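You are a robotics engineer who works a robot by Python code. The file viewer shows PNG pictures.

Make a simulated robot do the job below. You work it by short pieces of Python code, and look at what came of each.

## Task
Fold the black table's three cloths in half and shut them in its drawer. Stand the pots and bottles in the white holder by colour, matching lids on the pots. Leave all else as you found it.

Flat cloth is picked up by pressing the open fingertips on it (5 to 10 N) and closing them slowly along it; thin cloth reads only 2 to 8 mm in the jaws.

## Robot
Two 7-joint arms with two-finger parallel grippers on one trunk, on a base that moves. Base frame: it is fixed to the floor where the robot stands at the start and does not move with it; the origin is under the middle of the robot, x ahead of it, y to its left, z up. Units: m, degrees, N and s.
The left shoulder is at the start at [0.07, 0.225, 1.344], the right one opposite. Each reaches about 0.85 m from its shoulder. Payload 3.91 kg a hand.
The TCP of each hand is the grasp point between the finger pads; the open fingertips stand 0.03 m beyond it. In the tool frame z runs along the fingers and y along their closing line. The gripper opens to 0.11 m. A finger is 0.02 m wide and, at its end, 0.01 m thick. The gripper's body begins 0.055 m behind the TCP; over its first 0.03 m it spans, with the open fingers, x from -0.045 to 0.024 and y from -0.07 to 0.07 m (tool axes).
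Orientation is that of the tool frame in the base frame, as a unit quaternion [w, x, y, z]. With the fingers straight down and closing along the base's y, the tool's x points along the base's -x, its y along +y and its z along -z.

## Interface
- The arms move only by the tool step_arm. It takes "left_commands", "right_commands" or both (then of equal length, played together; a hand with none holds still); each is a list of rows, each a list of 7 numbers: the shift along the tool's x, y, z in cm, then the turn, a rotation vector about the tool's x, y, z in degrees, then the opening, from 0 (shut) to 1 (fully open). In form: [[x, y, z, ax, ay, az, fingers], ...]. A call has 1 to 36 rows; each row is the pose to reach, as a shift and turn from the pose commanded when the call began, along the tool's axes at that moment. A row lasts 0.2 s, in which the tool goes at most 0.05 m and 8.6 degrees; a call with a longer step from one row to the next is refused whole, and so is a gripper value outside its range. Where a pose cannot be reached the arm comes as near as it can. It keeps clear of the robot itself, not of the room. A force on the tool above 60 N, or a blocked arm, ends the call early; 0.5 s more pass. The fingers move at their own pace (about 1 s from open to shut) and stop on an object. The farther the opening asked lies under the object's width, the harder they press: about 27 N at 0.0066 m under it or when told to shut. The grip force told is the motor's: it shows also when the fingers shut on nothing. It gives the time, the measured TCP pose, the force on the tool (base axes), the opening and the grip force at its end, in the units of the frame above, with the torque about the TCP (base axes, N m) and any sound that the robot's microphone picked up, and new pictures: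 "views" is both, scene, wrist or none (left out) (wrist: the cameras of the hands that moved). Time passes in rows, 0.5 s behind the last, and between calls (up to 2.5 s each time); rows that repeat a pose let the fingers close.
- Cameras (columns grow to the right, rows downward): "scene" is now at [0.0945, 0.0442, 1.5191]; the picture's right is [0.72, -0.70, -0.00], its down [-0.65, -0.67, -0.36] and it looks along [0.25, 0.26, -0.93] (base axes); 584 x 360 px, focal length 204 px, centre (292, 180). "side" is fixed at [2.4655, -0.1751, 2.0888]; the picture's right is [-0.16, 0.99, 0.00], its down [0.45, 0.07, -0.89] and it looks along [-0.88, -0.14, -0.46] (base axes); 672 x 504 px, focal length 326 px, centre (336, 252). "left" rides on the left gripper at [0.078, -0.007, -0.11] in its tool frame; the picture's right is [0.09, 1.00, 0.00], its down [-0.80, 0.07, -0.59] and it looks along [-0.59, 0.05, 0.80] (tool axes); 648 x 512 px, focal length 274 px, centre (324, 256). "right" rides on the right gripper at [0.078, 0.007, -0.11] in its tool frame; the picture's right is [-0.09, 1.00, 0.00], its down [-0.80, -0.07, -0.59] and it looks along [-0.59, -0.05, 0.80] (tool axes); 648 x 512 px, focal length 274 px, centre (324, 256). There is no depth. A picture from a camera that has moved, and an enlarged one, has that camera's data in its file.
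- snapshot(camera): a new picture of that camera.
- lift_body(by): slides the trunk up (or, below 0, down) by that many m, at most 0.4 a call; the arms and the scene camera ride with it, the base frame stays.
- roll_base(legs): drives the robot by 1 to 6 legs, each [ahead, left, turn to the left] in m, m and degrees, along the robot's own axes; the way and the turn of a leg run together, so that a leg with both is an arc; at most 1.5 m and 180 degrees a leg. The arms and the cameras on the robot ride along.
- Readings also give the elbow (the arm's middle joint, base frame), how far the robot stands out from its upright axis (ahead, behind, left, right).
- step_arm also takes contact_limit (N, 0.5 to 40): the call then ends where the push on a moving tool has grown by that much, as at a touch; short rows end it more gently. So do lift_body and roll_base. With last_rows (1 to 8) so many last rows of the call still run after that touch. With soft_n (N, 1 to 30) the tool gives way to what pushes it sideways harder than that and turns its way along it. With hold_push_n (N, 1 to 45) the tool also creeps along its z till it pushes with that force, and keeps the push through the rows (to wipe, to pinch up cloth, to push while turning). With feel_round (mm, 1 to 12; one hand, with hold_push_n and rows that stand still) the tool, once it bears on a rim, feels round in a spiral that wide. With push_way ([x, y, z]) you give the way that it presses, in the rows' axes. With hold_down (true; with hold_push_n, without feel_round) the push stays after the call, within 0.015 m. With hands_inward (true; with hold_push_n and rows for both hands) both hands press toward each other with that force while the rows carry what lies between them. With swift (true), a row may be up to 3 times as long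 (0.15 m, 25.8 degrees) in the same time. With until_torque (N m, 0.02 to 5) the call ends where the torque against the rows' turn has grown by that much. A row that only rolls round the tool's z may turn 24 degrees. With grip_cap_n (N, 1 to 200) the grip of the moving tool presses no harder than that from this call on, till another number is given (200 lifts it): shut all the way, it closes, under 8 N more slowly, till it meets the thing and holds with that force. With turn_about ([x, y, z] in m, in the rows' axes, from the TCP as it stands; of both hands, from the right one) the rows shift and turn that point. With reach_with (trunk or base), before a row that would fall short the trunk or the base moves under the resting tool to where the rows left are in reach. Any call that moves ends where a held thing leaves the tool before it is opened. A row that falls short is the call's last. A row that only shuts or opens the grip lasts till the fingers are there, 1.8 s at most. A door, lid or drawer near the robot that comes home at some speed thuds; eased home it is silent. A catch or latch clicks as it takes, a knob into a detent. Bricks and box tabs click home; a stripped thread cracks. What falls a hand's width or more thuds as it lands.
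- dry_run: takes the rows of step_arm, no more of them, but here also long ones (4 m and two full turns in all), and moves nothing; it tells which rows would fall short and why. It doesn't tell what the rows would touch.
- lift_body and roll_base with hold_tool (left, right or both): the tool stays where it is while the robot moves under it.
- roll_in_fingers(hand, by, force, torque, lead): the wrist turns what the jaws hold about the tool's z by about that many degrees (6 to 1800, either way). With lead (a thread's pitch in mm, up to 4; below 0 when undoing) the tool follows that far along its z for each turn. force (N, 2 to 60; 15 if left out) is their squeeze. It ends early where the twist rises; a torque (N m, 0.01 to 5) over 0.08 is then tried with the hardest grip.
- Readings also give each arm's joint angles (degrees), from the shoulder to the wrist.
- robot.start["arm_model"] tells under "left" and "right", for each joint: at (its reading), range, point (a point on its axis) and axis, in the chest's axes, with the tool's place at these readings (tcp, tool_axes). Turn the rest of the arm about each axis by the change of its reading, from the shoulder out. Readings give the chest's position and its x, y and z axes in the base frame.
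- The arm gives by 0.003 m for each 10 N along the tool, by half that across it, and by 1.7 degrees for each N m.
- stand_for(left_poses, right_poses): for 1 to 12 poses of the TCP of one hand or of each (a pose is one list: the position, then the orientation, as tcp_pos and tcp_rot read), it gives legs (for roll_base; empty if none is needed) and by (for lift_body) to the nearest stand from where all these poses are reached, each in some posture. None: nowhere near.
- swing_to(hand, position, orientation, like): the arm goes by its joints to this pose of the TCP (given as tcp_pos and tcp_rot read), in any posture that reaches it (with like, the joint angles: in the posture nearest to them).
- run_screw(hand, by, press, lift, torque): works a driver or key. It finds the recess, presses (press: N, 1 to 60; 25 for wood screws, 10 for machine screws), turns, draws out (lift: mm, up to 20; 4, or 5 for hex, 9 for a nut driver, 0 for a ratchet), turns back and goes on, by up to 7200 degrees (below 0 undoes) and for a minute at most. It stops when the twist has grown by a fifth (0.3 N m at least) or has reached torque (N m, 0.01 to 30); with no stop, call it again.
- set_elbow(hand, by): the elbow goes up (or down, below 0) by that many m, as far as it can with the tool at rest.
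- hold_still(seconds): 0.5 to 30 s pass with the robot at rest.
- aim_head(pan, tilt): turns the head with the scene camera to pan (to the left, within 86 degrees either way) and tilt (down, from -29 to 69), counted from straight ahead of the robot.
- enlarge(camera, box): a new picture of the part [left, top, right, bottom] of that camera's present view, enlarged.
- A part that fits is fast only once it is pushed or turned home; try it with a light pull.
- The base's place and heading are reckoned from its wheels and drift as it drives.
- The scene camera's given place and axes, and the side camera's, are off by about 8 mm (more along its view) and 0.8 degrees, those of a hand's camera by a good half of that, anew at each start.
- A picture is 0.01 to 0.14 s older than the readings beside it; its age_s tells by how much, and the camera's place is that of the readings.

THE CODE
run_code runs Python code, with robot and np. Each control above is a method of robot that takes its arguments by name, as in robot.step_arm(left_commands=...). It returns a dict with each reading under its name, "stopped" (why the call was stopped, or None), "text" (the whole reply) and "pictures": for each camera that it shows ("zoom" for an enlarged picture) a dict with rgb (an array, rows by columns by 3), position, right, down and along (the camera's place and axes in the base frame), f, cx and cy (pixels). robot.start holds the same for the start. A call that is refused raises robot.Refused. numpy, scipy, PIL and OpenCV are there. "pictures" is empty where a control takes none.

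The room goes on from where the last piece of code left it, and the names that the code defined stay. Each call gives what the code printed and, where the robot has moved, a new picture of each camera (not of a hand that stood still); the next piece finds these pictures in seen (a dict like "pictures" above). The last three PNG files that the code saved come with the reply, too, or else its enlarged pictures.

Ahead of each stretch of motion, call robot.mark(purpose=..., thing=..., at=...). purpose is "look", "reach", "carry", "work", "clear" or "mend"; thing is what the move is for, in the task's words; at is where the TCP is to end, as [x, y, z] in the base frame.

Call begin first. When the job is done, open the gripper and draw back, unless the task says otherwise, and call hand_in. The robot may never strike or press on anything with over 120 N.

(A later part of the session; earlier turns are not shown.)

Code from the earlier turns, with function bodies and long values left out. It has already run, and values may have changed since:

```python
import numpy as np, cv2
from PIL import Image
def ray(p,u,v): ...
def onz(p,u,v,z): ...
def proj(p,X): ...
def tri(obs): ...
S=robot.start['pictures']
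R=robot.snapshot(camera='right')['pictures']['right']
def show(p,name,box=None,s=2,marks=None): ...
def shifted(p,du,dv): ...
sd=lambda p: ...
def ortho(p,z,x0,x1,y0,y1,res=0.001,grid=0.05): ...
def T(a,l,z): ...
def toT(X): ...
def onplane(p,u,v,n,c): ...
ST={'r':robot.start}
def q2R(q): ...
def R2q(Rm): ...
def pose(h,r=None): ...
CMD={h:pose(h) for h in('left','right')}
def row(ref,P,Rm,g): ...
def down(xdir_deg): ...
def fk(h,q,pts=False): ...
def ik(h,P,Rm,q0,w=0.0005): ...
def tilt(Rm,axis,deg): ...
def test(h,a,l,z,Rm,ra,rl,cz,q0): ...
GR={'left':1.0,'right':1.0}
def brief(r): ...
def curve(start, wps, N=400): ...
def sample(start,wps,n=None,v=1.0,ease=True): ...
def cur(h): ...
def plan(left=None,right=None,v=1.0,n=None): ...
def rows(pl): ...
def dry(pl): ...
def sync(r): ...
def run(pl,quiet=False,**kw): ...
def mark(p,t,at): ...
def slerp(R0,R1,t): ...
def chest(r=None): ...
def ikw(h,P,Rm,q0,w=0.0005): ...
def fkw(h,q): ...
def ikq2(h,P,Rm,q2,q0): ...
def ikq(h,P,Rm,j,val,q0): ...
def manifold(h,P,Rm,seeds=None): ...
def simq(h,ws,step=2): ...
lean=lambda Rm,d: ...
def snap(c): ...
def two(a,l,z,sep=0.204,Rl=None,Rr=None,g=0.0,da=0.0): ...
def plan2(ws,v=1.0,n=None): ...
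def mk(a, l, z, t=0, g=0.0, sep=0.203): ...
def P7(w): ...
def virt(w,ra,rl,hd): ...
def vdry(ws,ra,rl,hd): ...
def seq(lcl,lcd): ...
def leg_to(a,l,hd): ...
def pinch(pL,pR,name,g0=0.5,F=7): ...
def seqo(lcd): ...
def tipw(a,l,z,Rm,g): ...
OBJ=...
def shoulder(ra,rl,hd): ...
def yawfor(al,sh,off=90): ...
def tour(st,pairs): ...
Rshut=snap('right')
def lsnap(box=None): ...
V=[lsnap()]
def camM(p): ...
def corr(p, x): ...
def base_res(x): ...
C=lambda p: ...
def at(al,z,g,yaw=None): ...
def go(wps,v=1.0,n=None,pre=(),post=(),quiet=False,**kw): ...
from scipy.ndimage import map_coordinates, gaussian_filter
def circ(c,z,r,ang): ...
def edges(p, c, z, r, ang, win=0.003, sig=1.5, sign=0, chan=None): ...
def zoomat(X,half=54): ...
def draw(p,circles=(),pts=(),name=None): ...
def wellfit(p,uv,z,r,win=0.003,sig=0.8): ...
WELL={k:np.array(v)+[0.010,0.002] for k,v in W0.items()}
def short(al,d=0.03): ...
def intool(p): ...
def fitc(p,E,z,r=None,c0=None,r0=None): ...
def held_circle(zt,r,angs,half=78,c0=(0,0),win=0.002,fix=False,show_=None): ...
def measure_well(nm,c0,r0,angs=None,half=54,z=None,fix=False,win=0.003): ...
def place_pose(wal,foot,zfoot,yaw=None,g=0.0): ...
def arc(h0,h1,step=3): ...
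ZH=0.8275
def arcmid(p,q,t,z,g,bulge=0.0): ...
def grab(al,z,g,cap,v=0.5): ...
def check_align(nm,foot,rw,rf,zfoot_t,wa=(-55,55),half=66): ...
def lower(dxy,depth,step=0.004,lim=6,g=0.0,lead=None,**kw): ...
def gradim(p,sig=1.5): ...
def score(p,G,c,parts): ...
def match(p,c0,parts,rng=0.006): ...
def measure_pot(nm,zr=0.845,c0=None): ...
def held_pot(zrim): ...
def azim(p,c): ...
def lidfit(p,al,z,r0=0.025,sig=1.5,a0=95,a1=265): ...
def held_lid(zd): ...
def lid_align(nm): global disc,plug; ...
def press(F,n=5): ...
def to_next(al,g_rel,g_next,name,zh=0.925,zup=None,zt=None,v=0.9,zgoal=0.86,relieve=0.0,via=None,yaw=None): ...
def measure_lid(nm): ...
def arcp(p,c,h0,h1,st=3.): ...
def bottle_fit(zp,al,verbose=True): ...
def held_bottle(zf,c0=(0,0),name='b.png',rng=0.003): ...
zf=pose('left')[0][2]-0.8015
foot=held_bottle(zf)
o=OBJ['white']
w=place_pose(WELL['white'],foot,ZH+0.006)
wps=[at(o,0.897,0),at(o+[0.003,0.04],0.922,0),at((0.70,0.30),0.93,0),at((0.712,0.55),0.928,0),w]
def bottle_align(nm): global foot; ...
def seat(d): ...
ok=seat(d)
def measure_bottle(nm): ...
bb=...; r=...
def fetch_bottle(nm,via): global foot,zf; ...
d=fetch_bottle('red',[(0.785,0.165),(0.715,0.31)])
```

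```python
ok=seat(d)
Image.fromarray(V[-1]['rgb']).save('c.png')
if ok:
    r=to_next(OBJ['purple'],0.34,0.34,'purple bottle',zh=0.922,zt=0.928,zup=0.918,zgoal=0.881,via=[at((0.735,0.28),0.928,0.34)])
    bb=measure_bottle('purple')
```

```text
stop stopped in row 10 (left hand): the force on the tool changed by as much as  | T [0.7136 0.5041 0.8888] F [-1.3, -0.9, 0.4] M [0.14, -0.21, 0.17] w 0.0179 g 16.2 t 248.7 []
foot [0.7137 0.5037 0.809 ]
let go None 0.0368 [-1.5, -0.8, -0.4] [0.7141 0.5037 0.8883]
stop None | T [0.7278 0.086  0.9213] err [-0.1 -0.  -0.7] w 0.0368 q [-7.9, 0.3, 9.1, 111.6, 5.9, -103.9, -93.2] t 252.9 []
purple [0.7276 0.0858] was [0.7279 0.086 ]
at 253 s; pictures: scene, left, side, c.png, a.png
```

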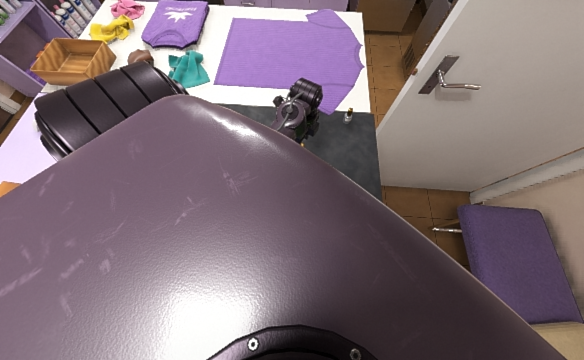

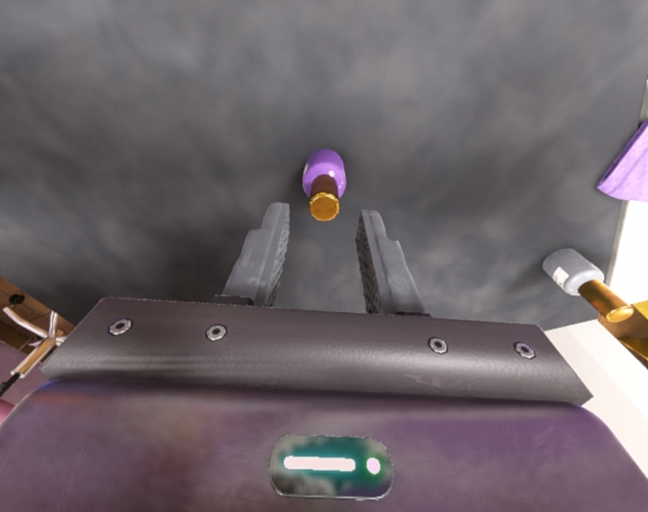

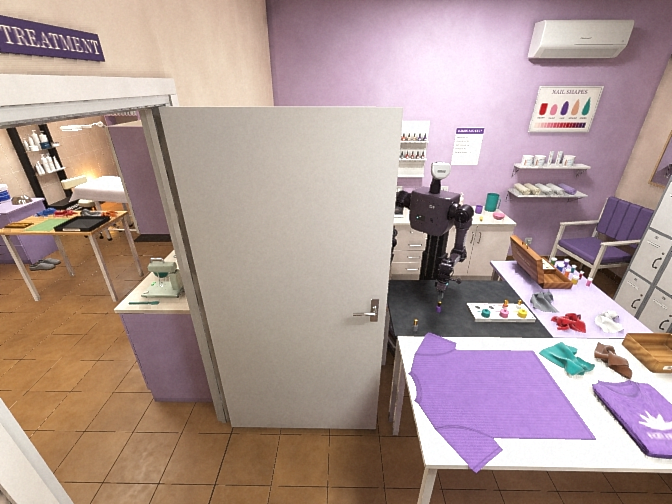

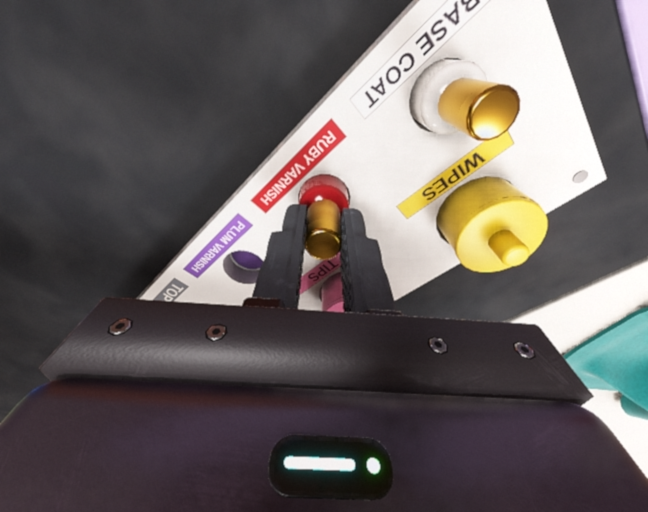

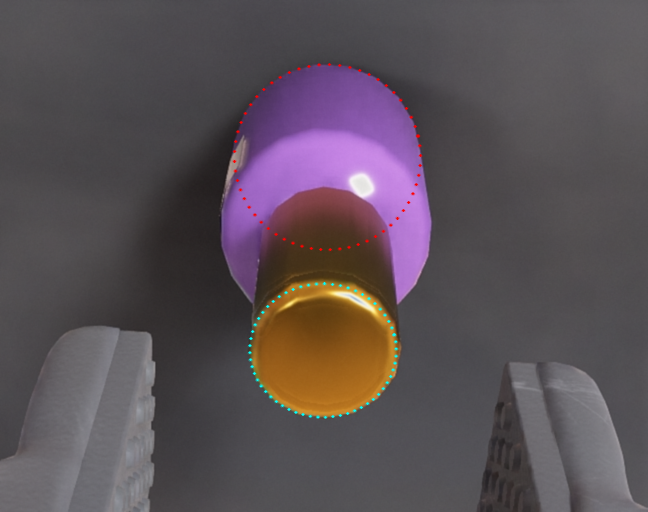

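```python
OBJ['purple']=bb
d=fetch_bottle('purple',[(0.715,0.27)])
```

```text
stop None | T [0.7273 0.086  0.8807] err mm [-0.3  0.2 -0.3] F [-1.0, -0.2, -0.4] w 0.0368 g 0.1 q [-8.8, -0.6, 9.5, 106.1, 5.4, -97.3, -93.4] t 253.9 []
grip None 0.0179 16.3 [-0.4, 0.4, -0.6]
foot in hand [ 0.0001 -0.    ]
stop None | T [0.7148 0.419  0.9129] err mm [-0.4  0.1 -0.2] F [-0.4, -0.8, 1.3] w 0.0179 g 16.3 q [-8.8, -5.2, 62.4, 110.7, 24.0, -103.2, -104.0] t 259.2 []
foot in hand [0.0004 0.0001]
well [0.7146 0.4188] foot [0.7142 0.4195 0.8333] offset mm [ 0.35 -0.72] tilt [-0.21  0.1 ]
at 259 s; pictures: scene, left, side, b.png, a.png
```

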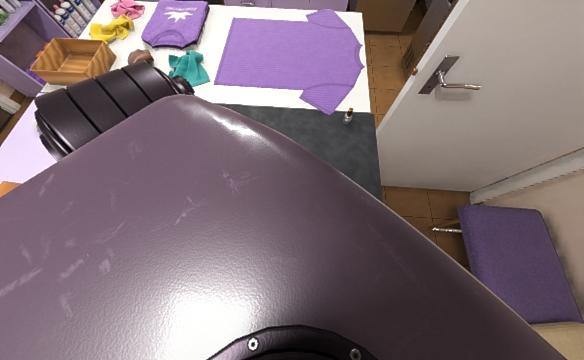

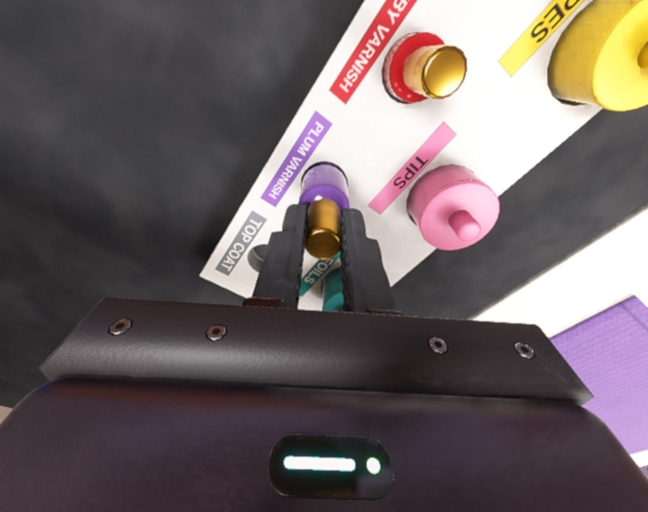

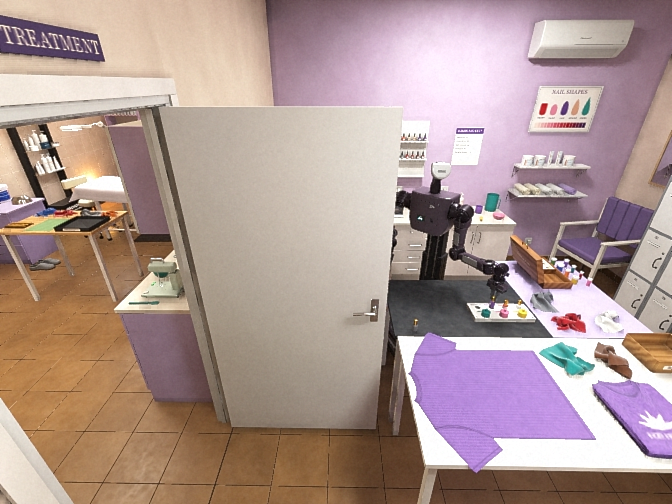

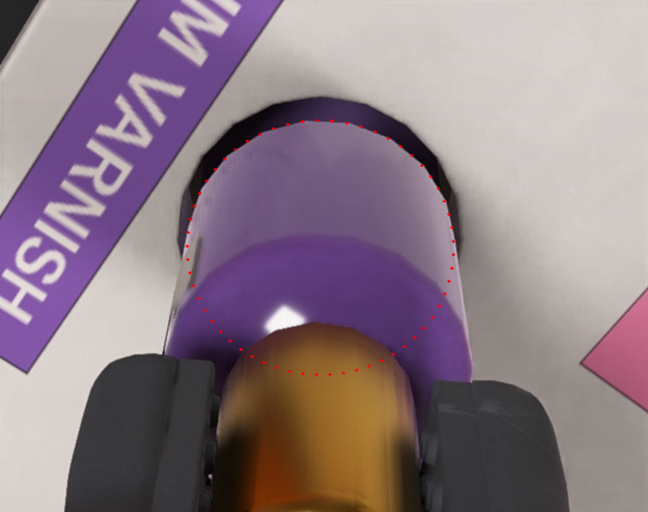

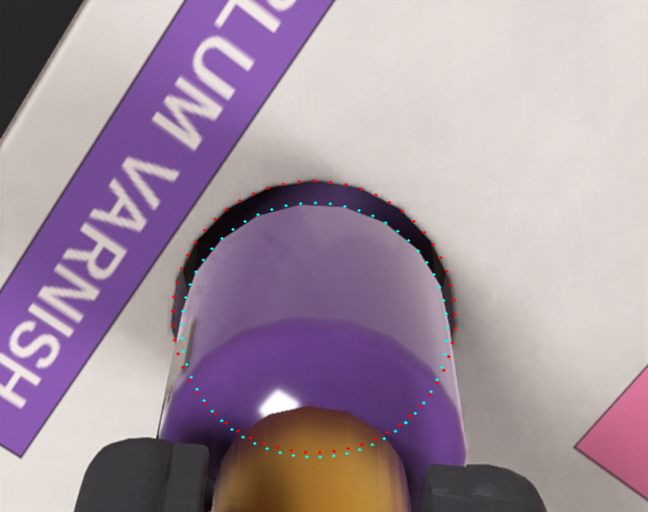

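```python
ok=seat(d)
Image.fromarray(V[-1]['rgb']).save('c.png')
if ok:
    r=to_next(OBJ['grey'],0.34,0.34,'grey bottle',zh=0.922,zt=0.928,zup=0.918,zgoal=0.881,via=[at((0.80,0.18),0.928,0.34)])
    bb=measure_bottle('grey')
    dry(plan(left=[at(bb,0.881,0.34)],v=0.4))
```

```text
stop stopped in row 8 (left hand): the force on the tool changed by as much as w | T [0.7154 0.4186 0.8884] F [0.1, -0.2, 1.5] M [-0.02, -0.1, 0.19] w 0.0179 g 16.0 t 261.4 []
foot [0.715  0.419  0.8088]
let go None 0.037 [-0.1, 0.0, 1.2] [0.7146 0.419  0.8881]
stop None | T [ 0.9083 -0.0962  0.9219] err [ 0.2 -0.2 -0.1] w 0.037 q [44.0, 3.1, 3.1, 44.4, -0.3, -88.4, -89.6] t 265.8 []
grey [ 0.9076 -0.0963] was [ 0.9081 -0.096 ]
every row is in reach rows 3
at 266 s; pictures: scene, left, side, c.png, a.png
```

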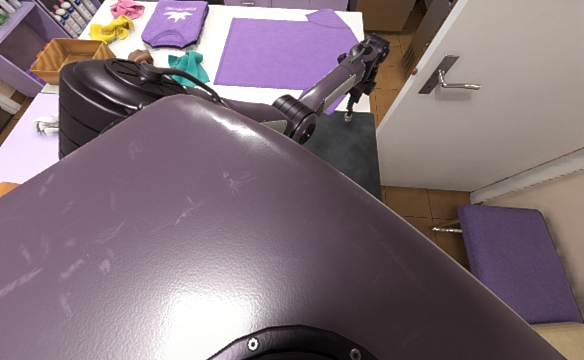

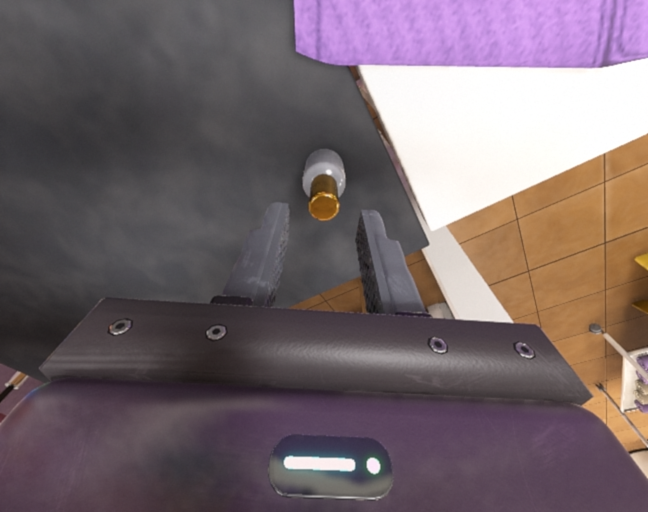

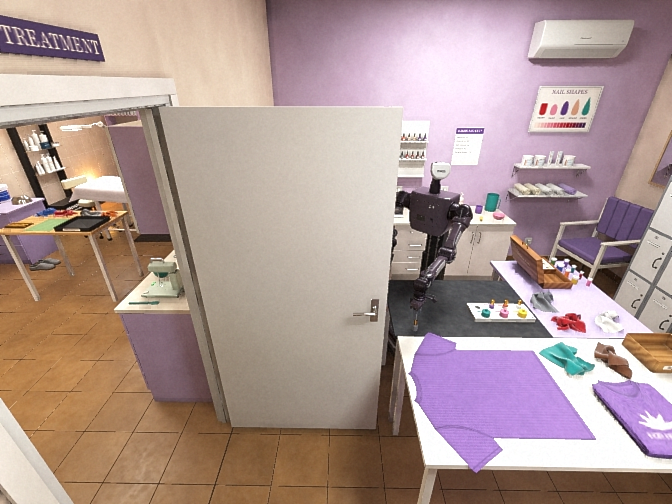

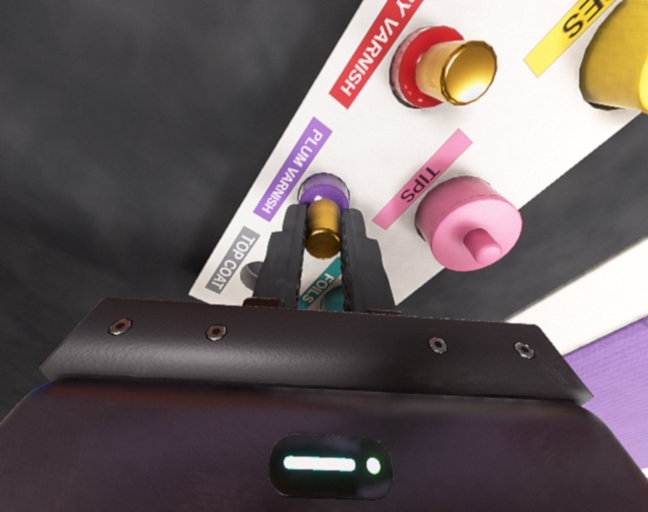

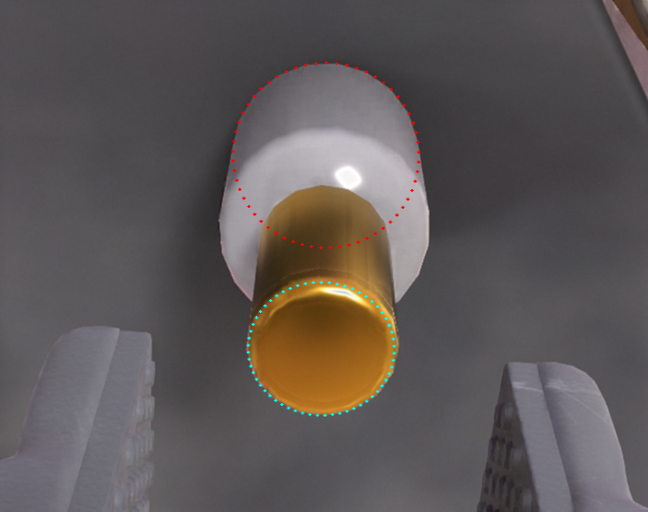

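```python
OBJ['grey']=bb
d=fetch_bottle('grey',[(0.79,0.11)])
```

```text
stop None | T [ 0.9078 -0.0961  0.8801] err mm [ 0.1  0.3 -0.9] F [-1.0, 0.3, 0.9] w 0.037 g 0.0 q [46.0, 3.2, 2.9, 34.5, -0.8, -80.4, -89.1] t 267.3 []
grip None 0.0177 16.2 [-0.5, 0.4, 0.4]
foot in hand [-0.0007 -0.    ]
stop None | T [0.7141 0.3346 0.9117] err mm [-1.5 -0.2 -0.6] F [-0.5, -1.5, -0.2] w 0.0177 g 16.5 q [-13.8, -9.3, 48.4, 117.1, 20.8, -101.7, -101.8] t 273.3 []
foot in hand [-0.0003  0.0001]
well [0.7154 0.3337] foot [0.7142 0.3344 0.8329] offset mm [ 1.23 -0.62] tilt [0.06 0.1 ]
at 273 s; pictures: scene, left, side, b.png, a.png
```

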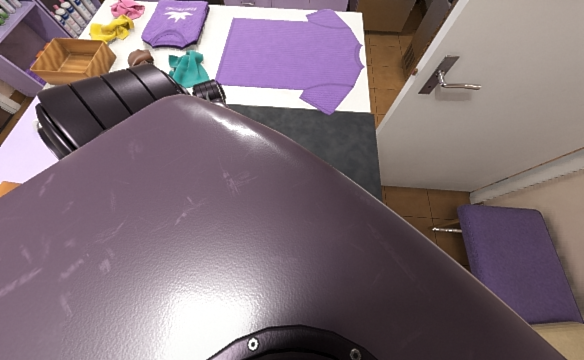

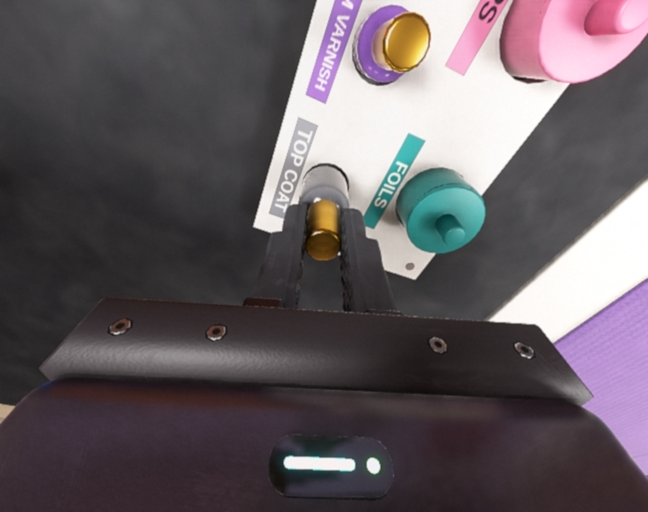

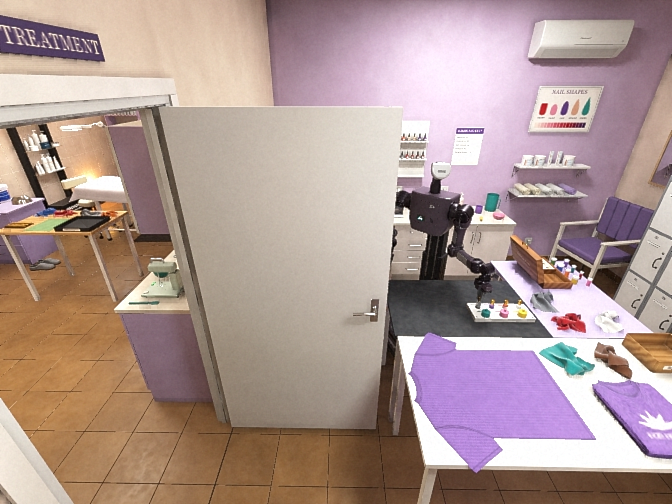

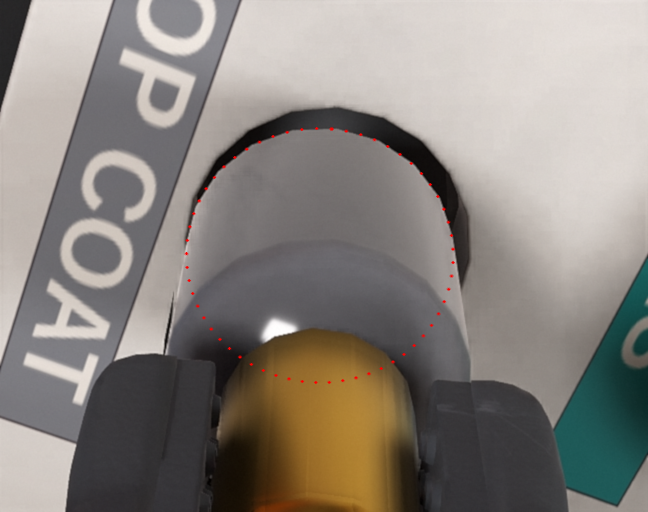

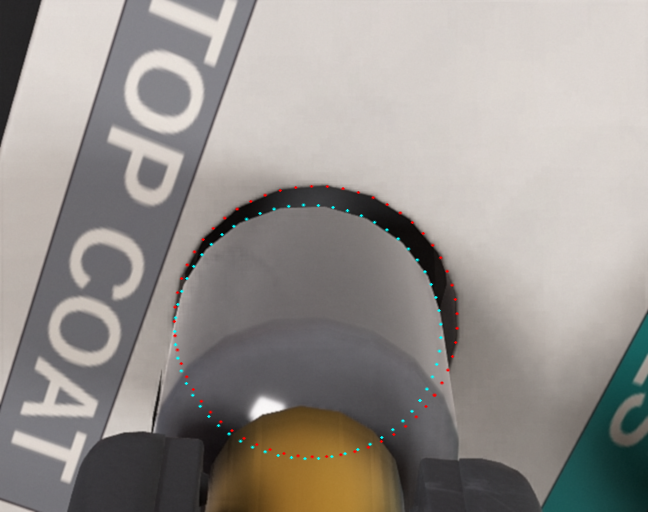

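```python
ok=seat(d*1.2)
if ok:
    P,Rm=CMD['left']; end=at((0.64,0.08),0.93,1.0)
    mark('clear','grey bottle',end[0])
    GR['left']=0.34
    r=go([(P+[0,0,0.03],Rm,0.34),at((0.705,0.29),0.93,0.5),end],pre=(0.34,),v=0.8)
    zf_=robot.enlarge(camera='side',box=[460,285,545,335])['pictures']['zoom']; Image.fromarray(zf_['rgb']).save('a.png')
    fin=robot.enlarge(camera='side',box=[380,215,672,434])['pictures']['zoom']; Image.fromarray(fin['rgb']).save('b.png')
    now=robot.snapshot(camera='side')['pictures']['side']['rgb'].astype(int); df=np.abs(gaussian_filter(now-S['side']['rgb'].astype(int),(1,1,0))).sum(2)
    Image.fromarray(cv2.resize(np.clip(df*3,0,255).astype(np.uint8),None,fx=1.5,fy=1.5)).save('c.png')
```

```text
stop stopped in row 10 (left hand): the force on the tool changed by as much as  | T [0.7161 0.3338 0.8881] F [-0.9, 0.1, 1.7] M [-0.08, -0.14, 0.18] w 0.0177 g 16.6 t 275.8 []
foot [0.7162 0.3338 0.8093]
stop None | T [0.6398 0.0794 0.9295] err mm [-0.2 -0.6 -0.5] F [-0.7, 1.3, 0.0] w 0.1099 g 0.0 q [-21.5, 0.4, 0.3, 124.5, 1.7, -102.9, -90.2] t 279.6 []
at 280 s; pictures: scene, left, side, a.png, b.png, c.png
```

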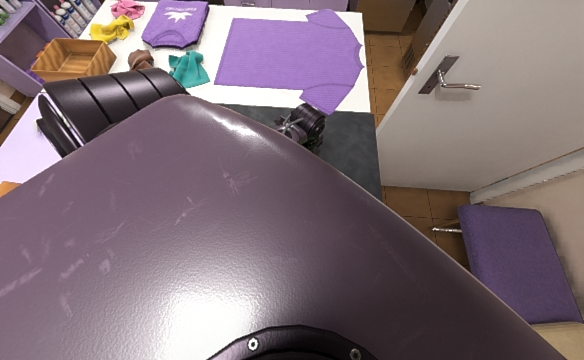

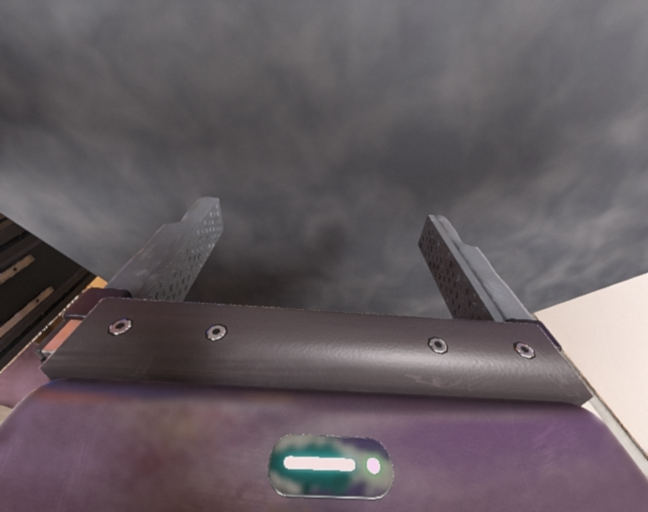

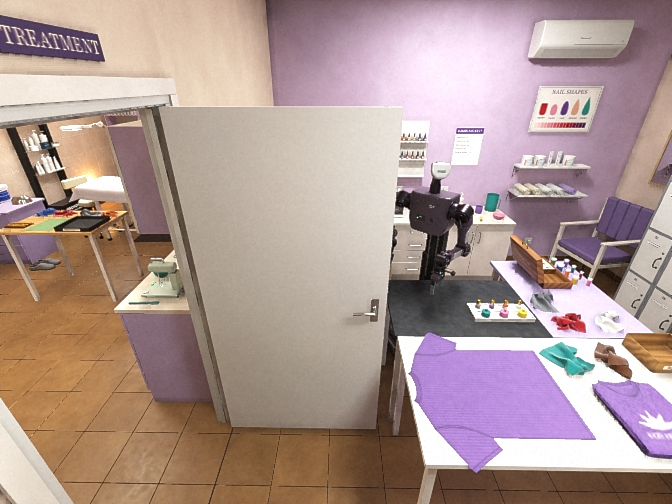

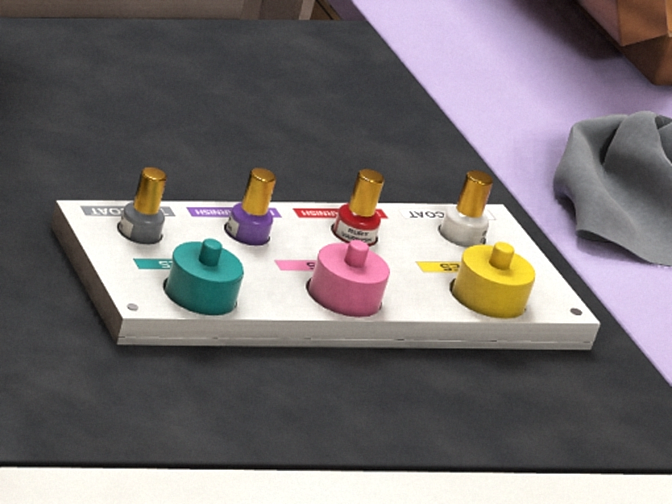

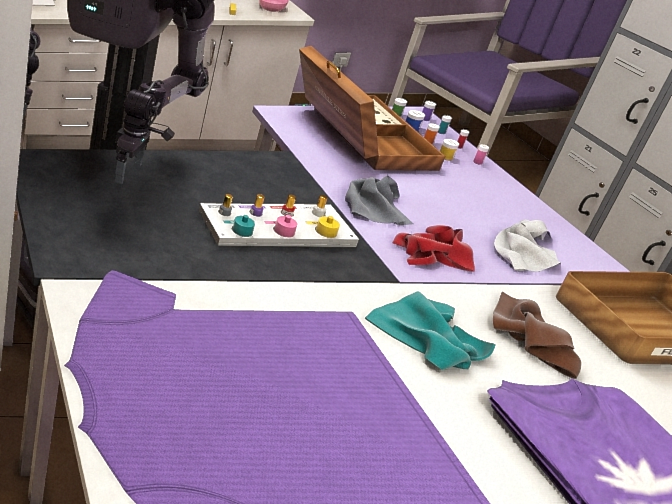

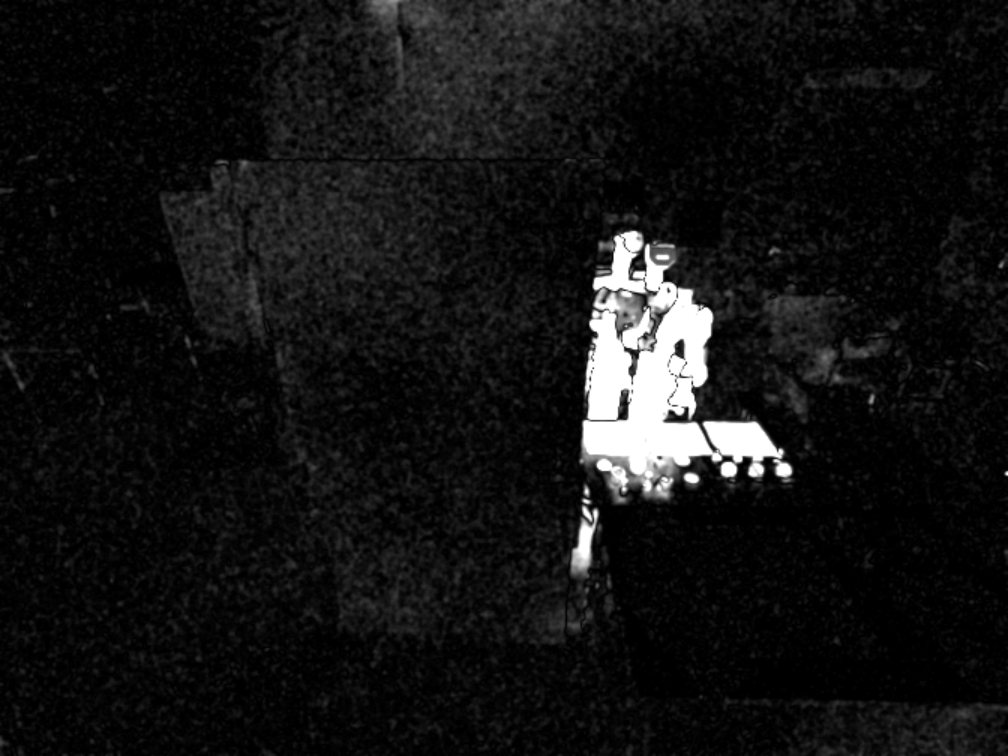

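```python
print('shut: post base',toT(onz(Rshut,187,208,0.703)),'label corner',toT(onz(Rshut,163,215,0.725)))
print('start: post base',toT(onz(R,485,167,0.703)))
print(ST['r']['left_width'],ST['r']['right_width'],ST['r']['left_contact_force'],ST['r']['right_contact_force'])
```

```text
shut: post base [0.37   0.1534 0.703 ] label corner [0.3808 0.1514 0.725 ]
start: post base [0.3732 0.159  0.703 ]
0.1099 0.1099 [-0.7, 1.3, 0.0] [-0.1, 0.6, 0.7]
at 280 s; pictures: none, as the robot has not moved
```

Request:
hand_in()

```text
Handed in.
```

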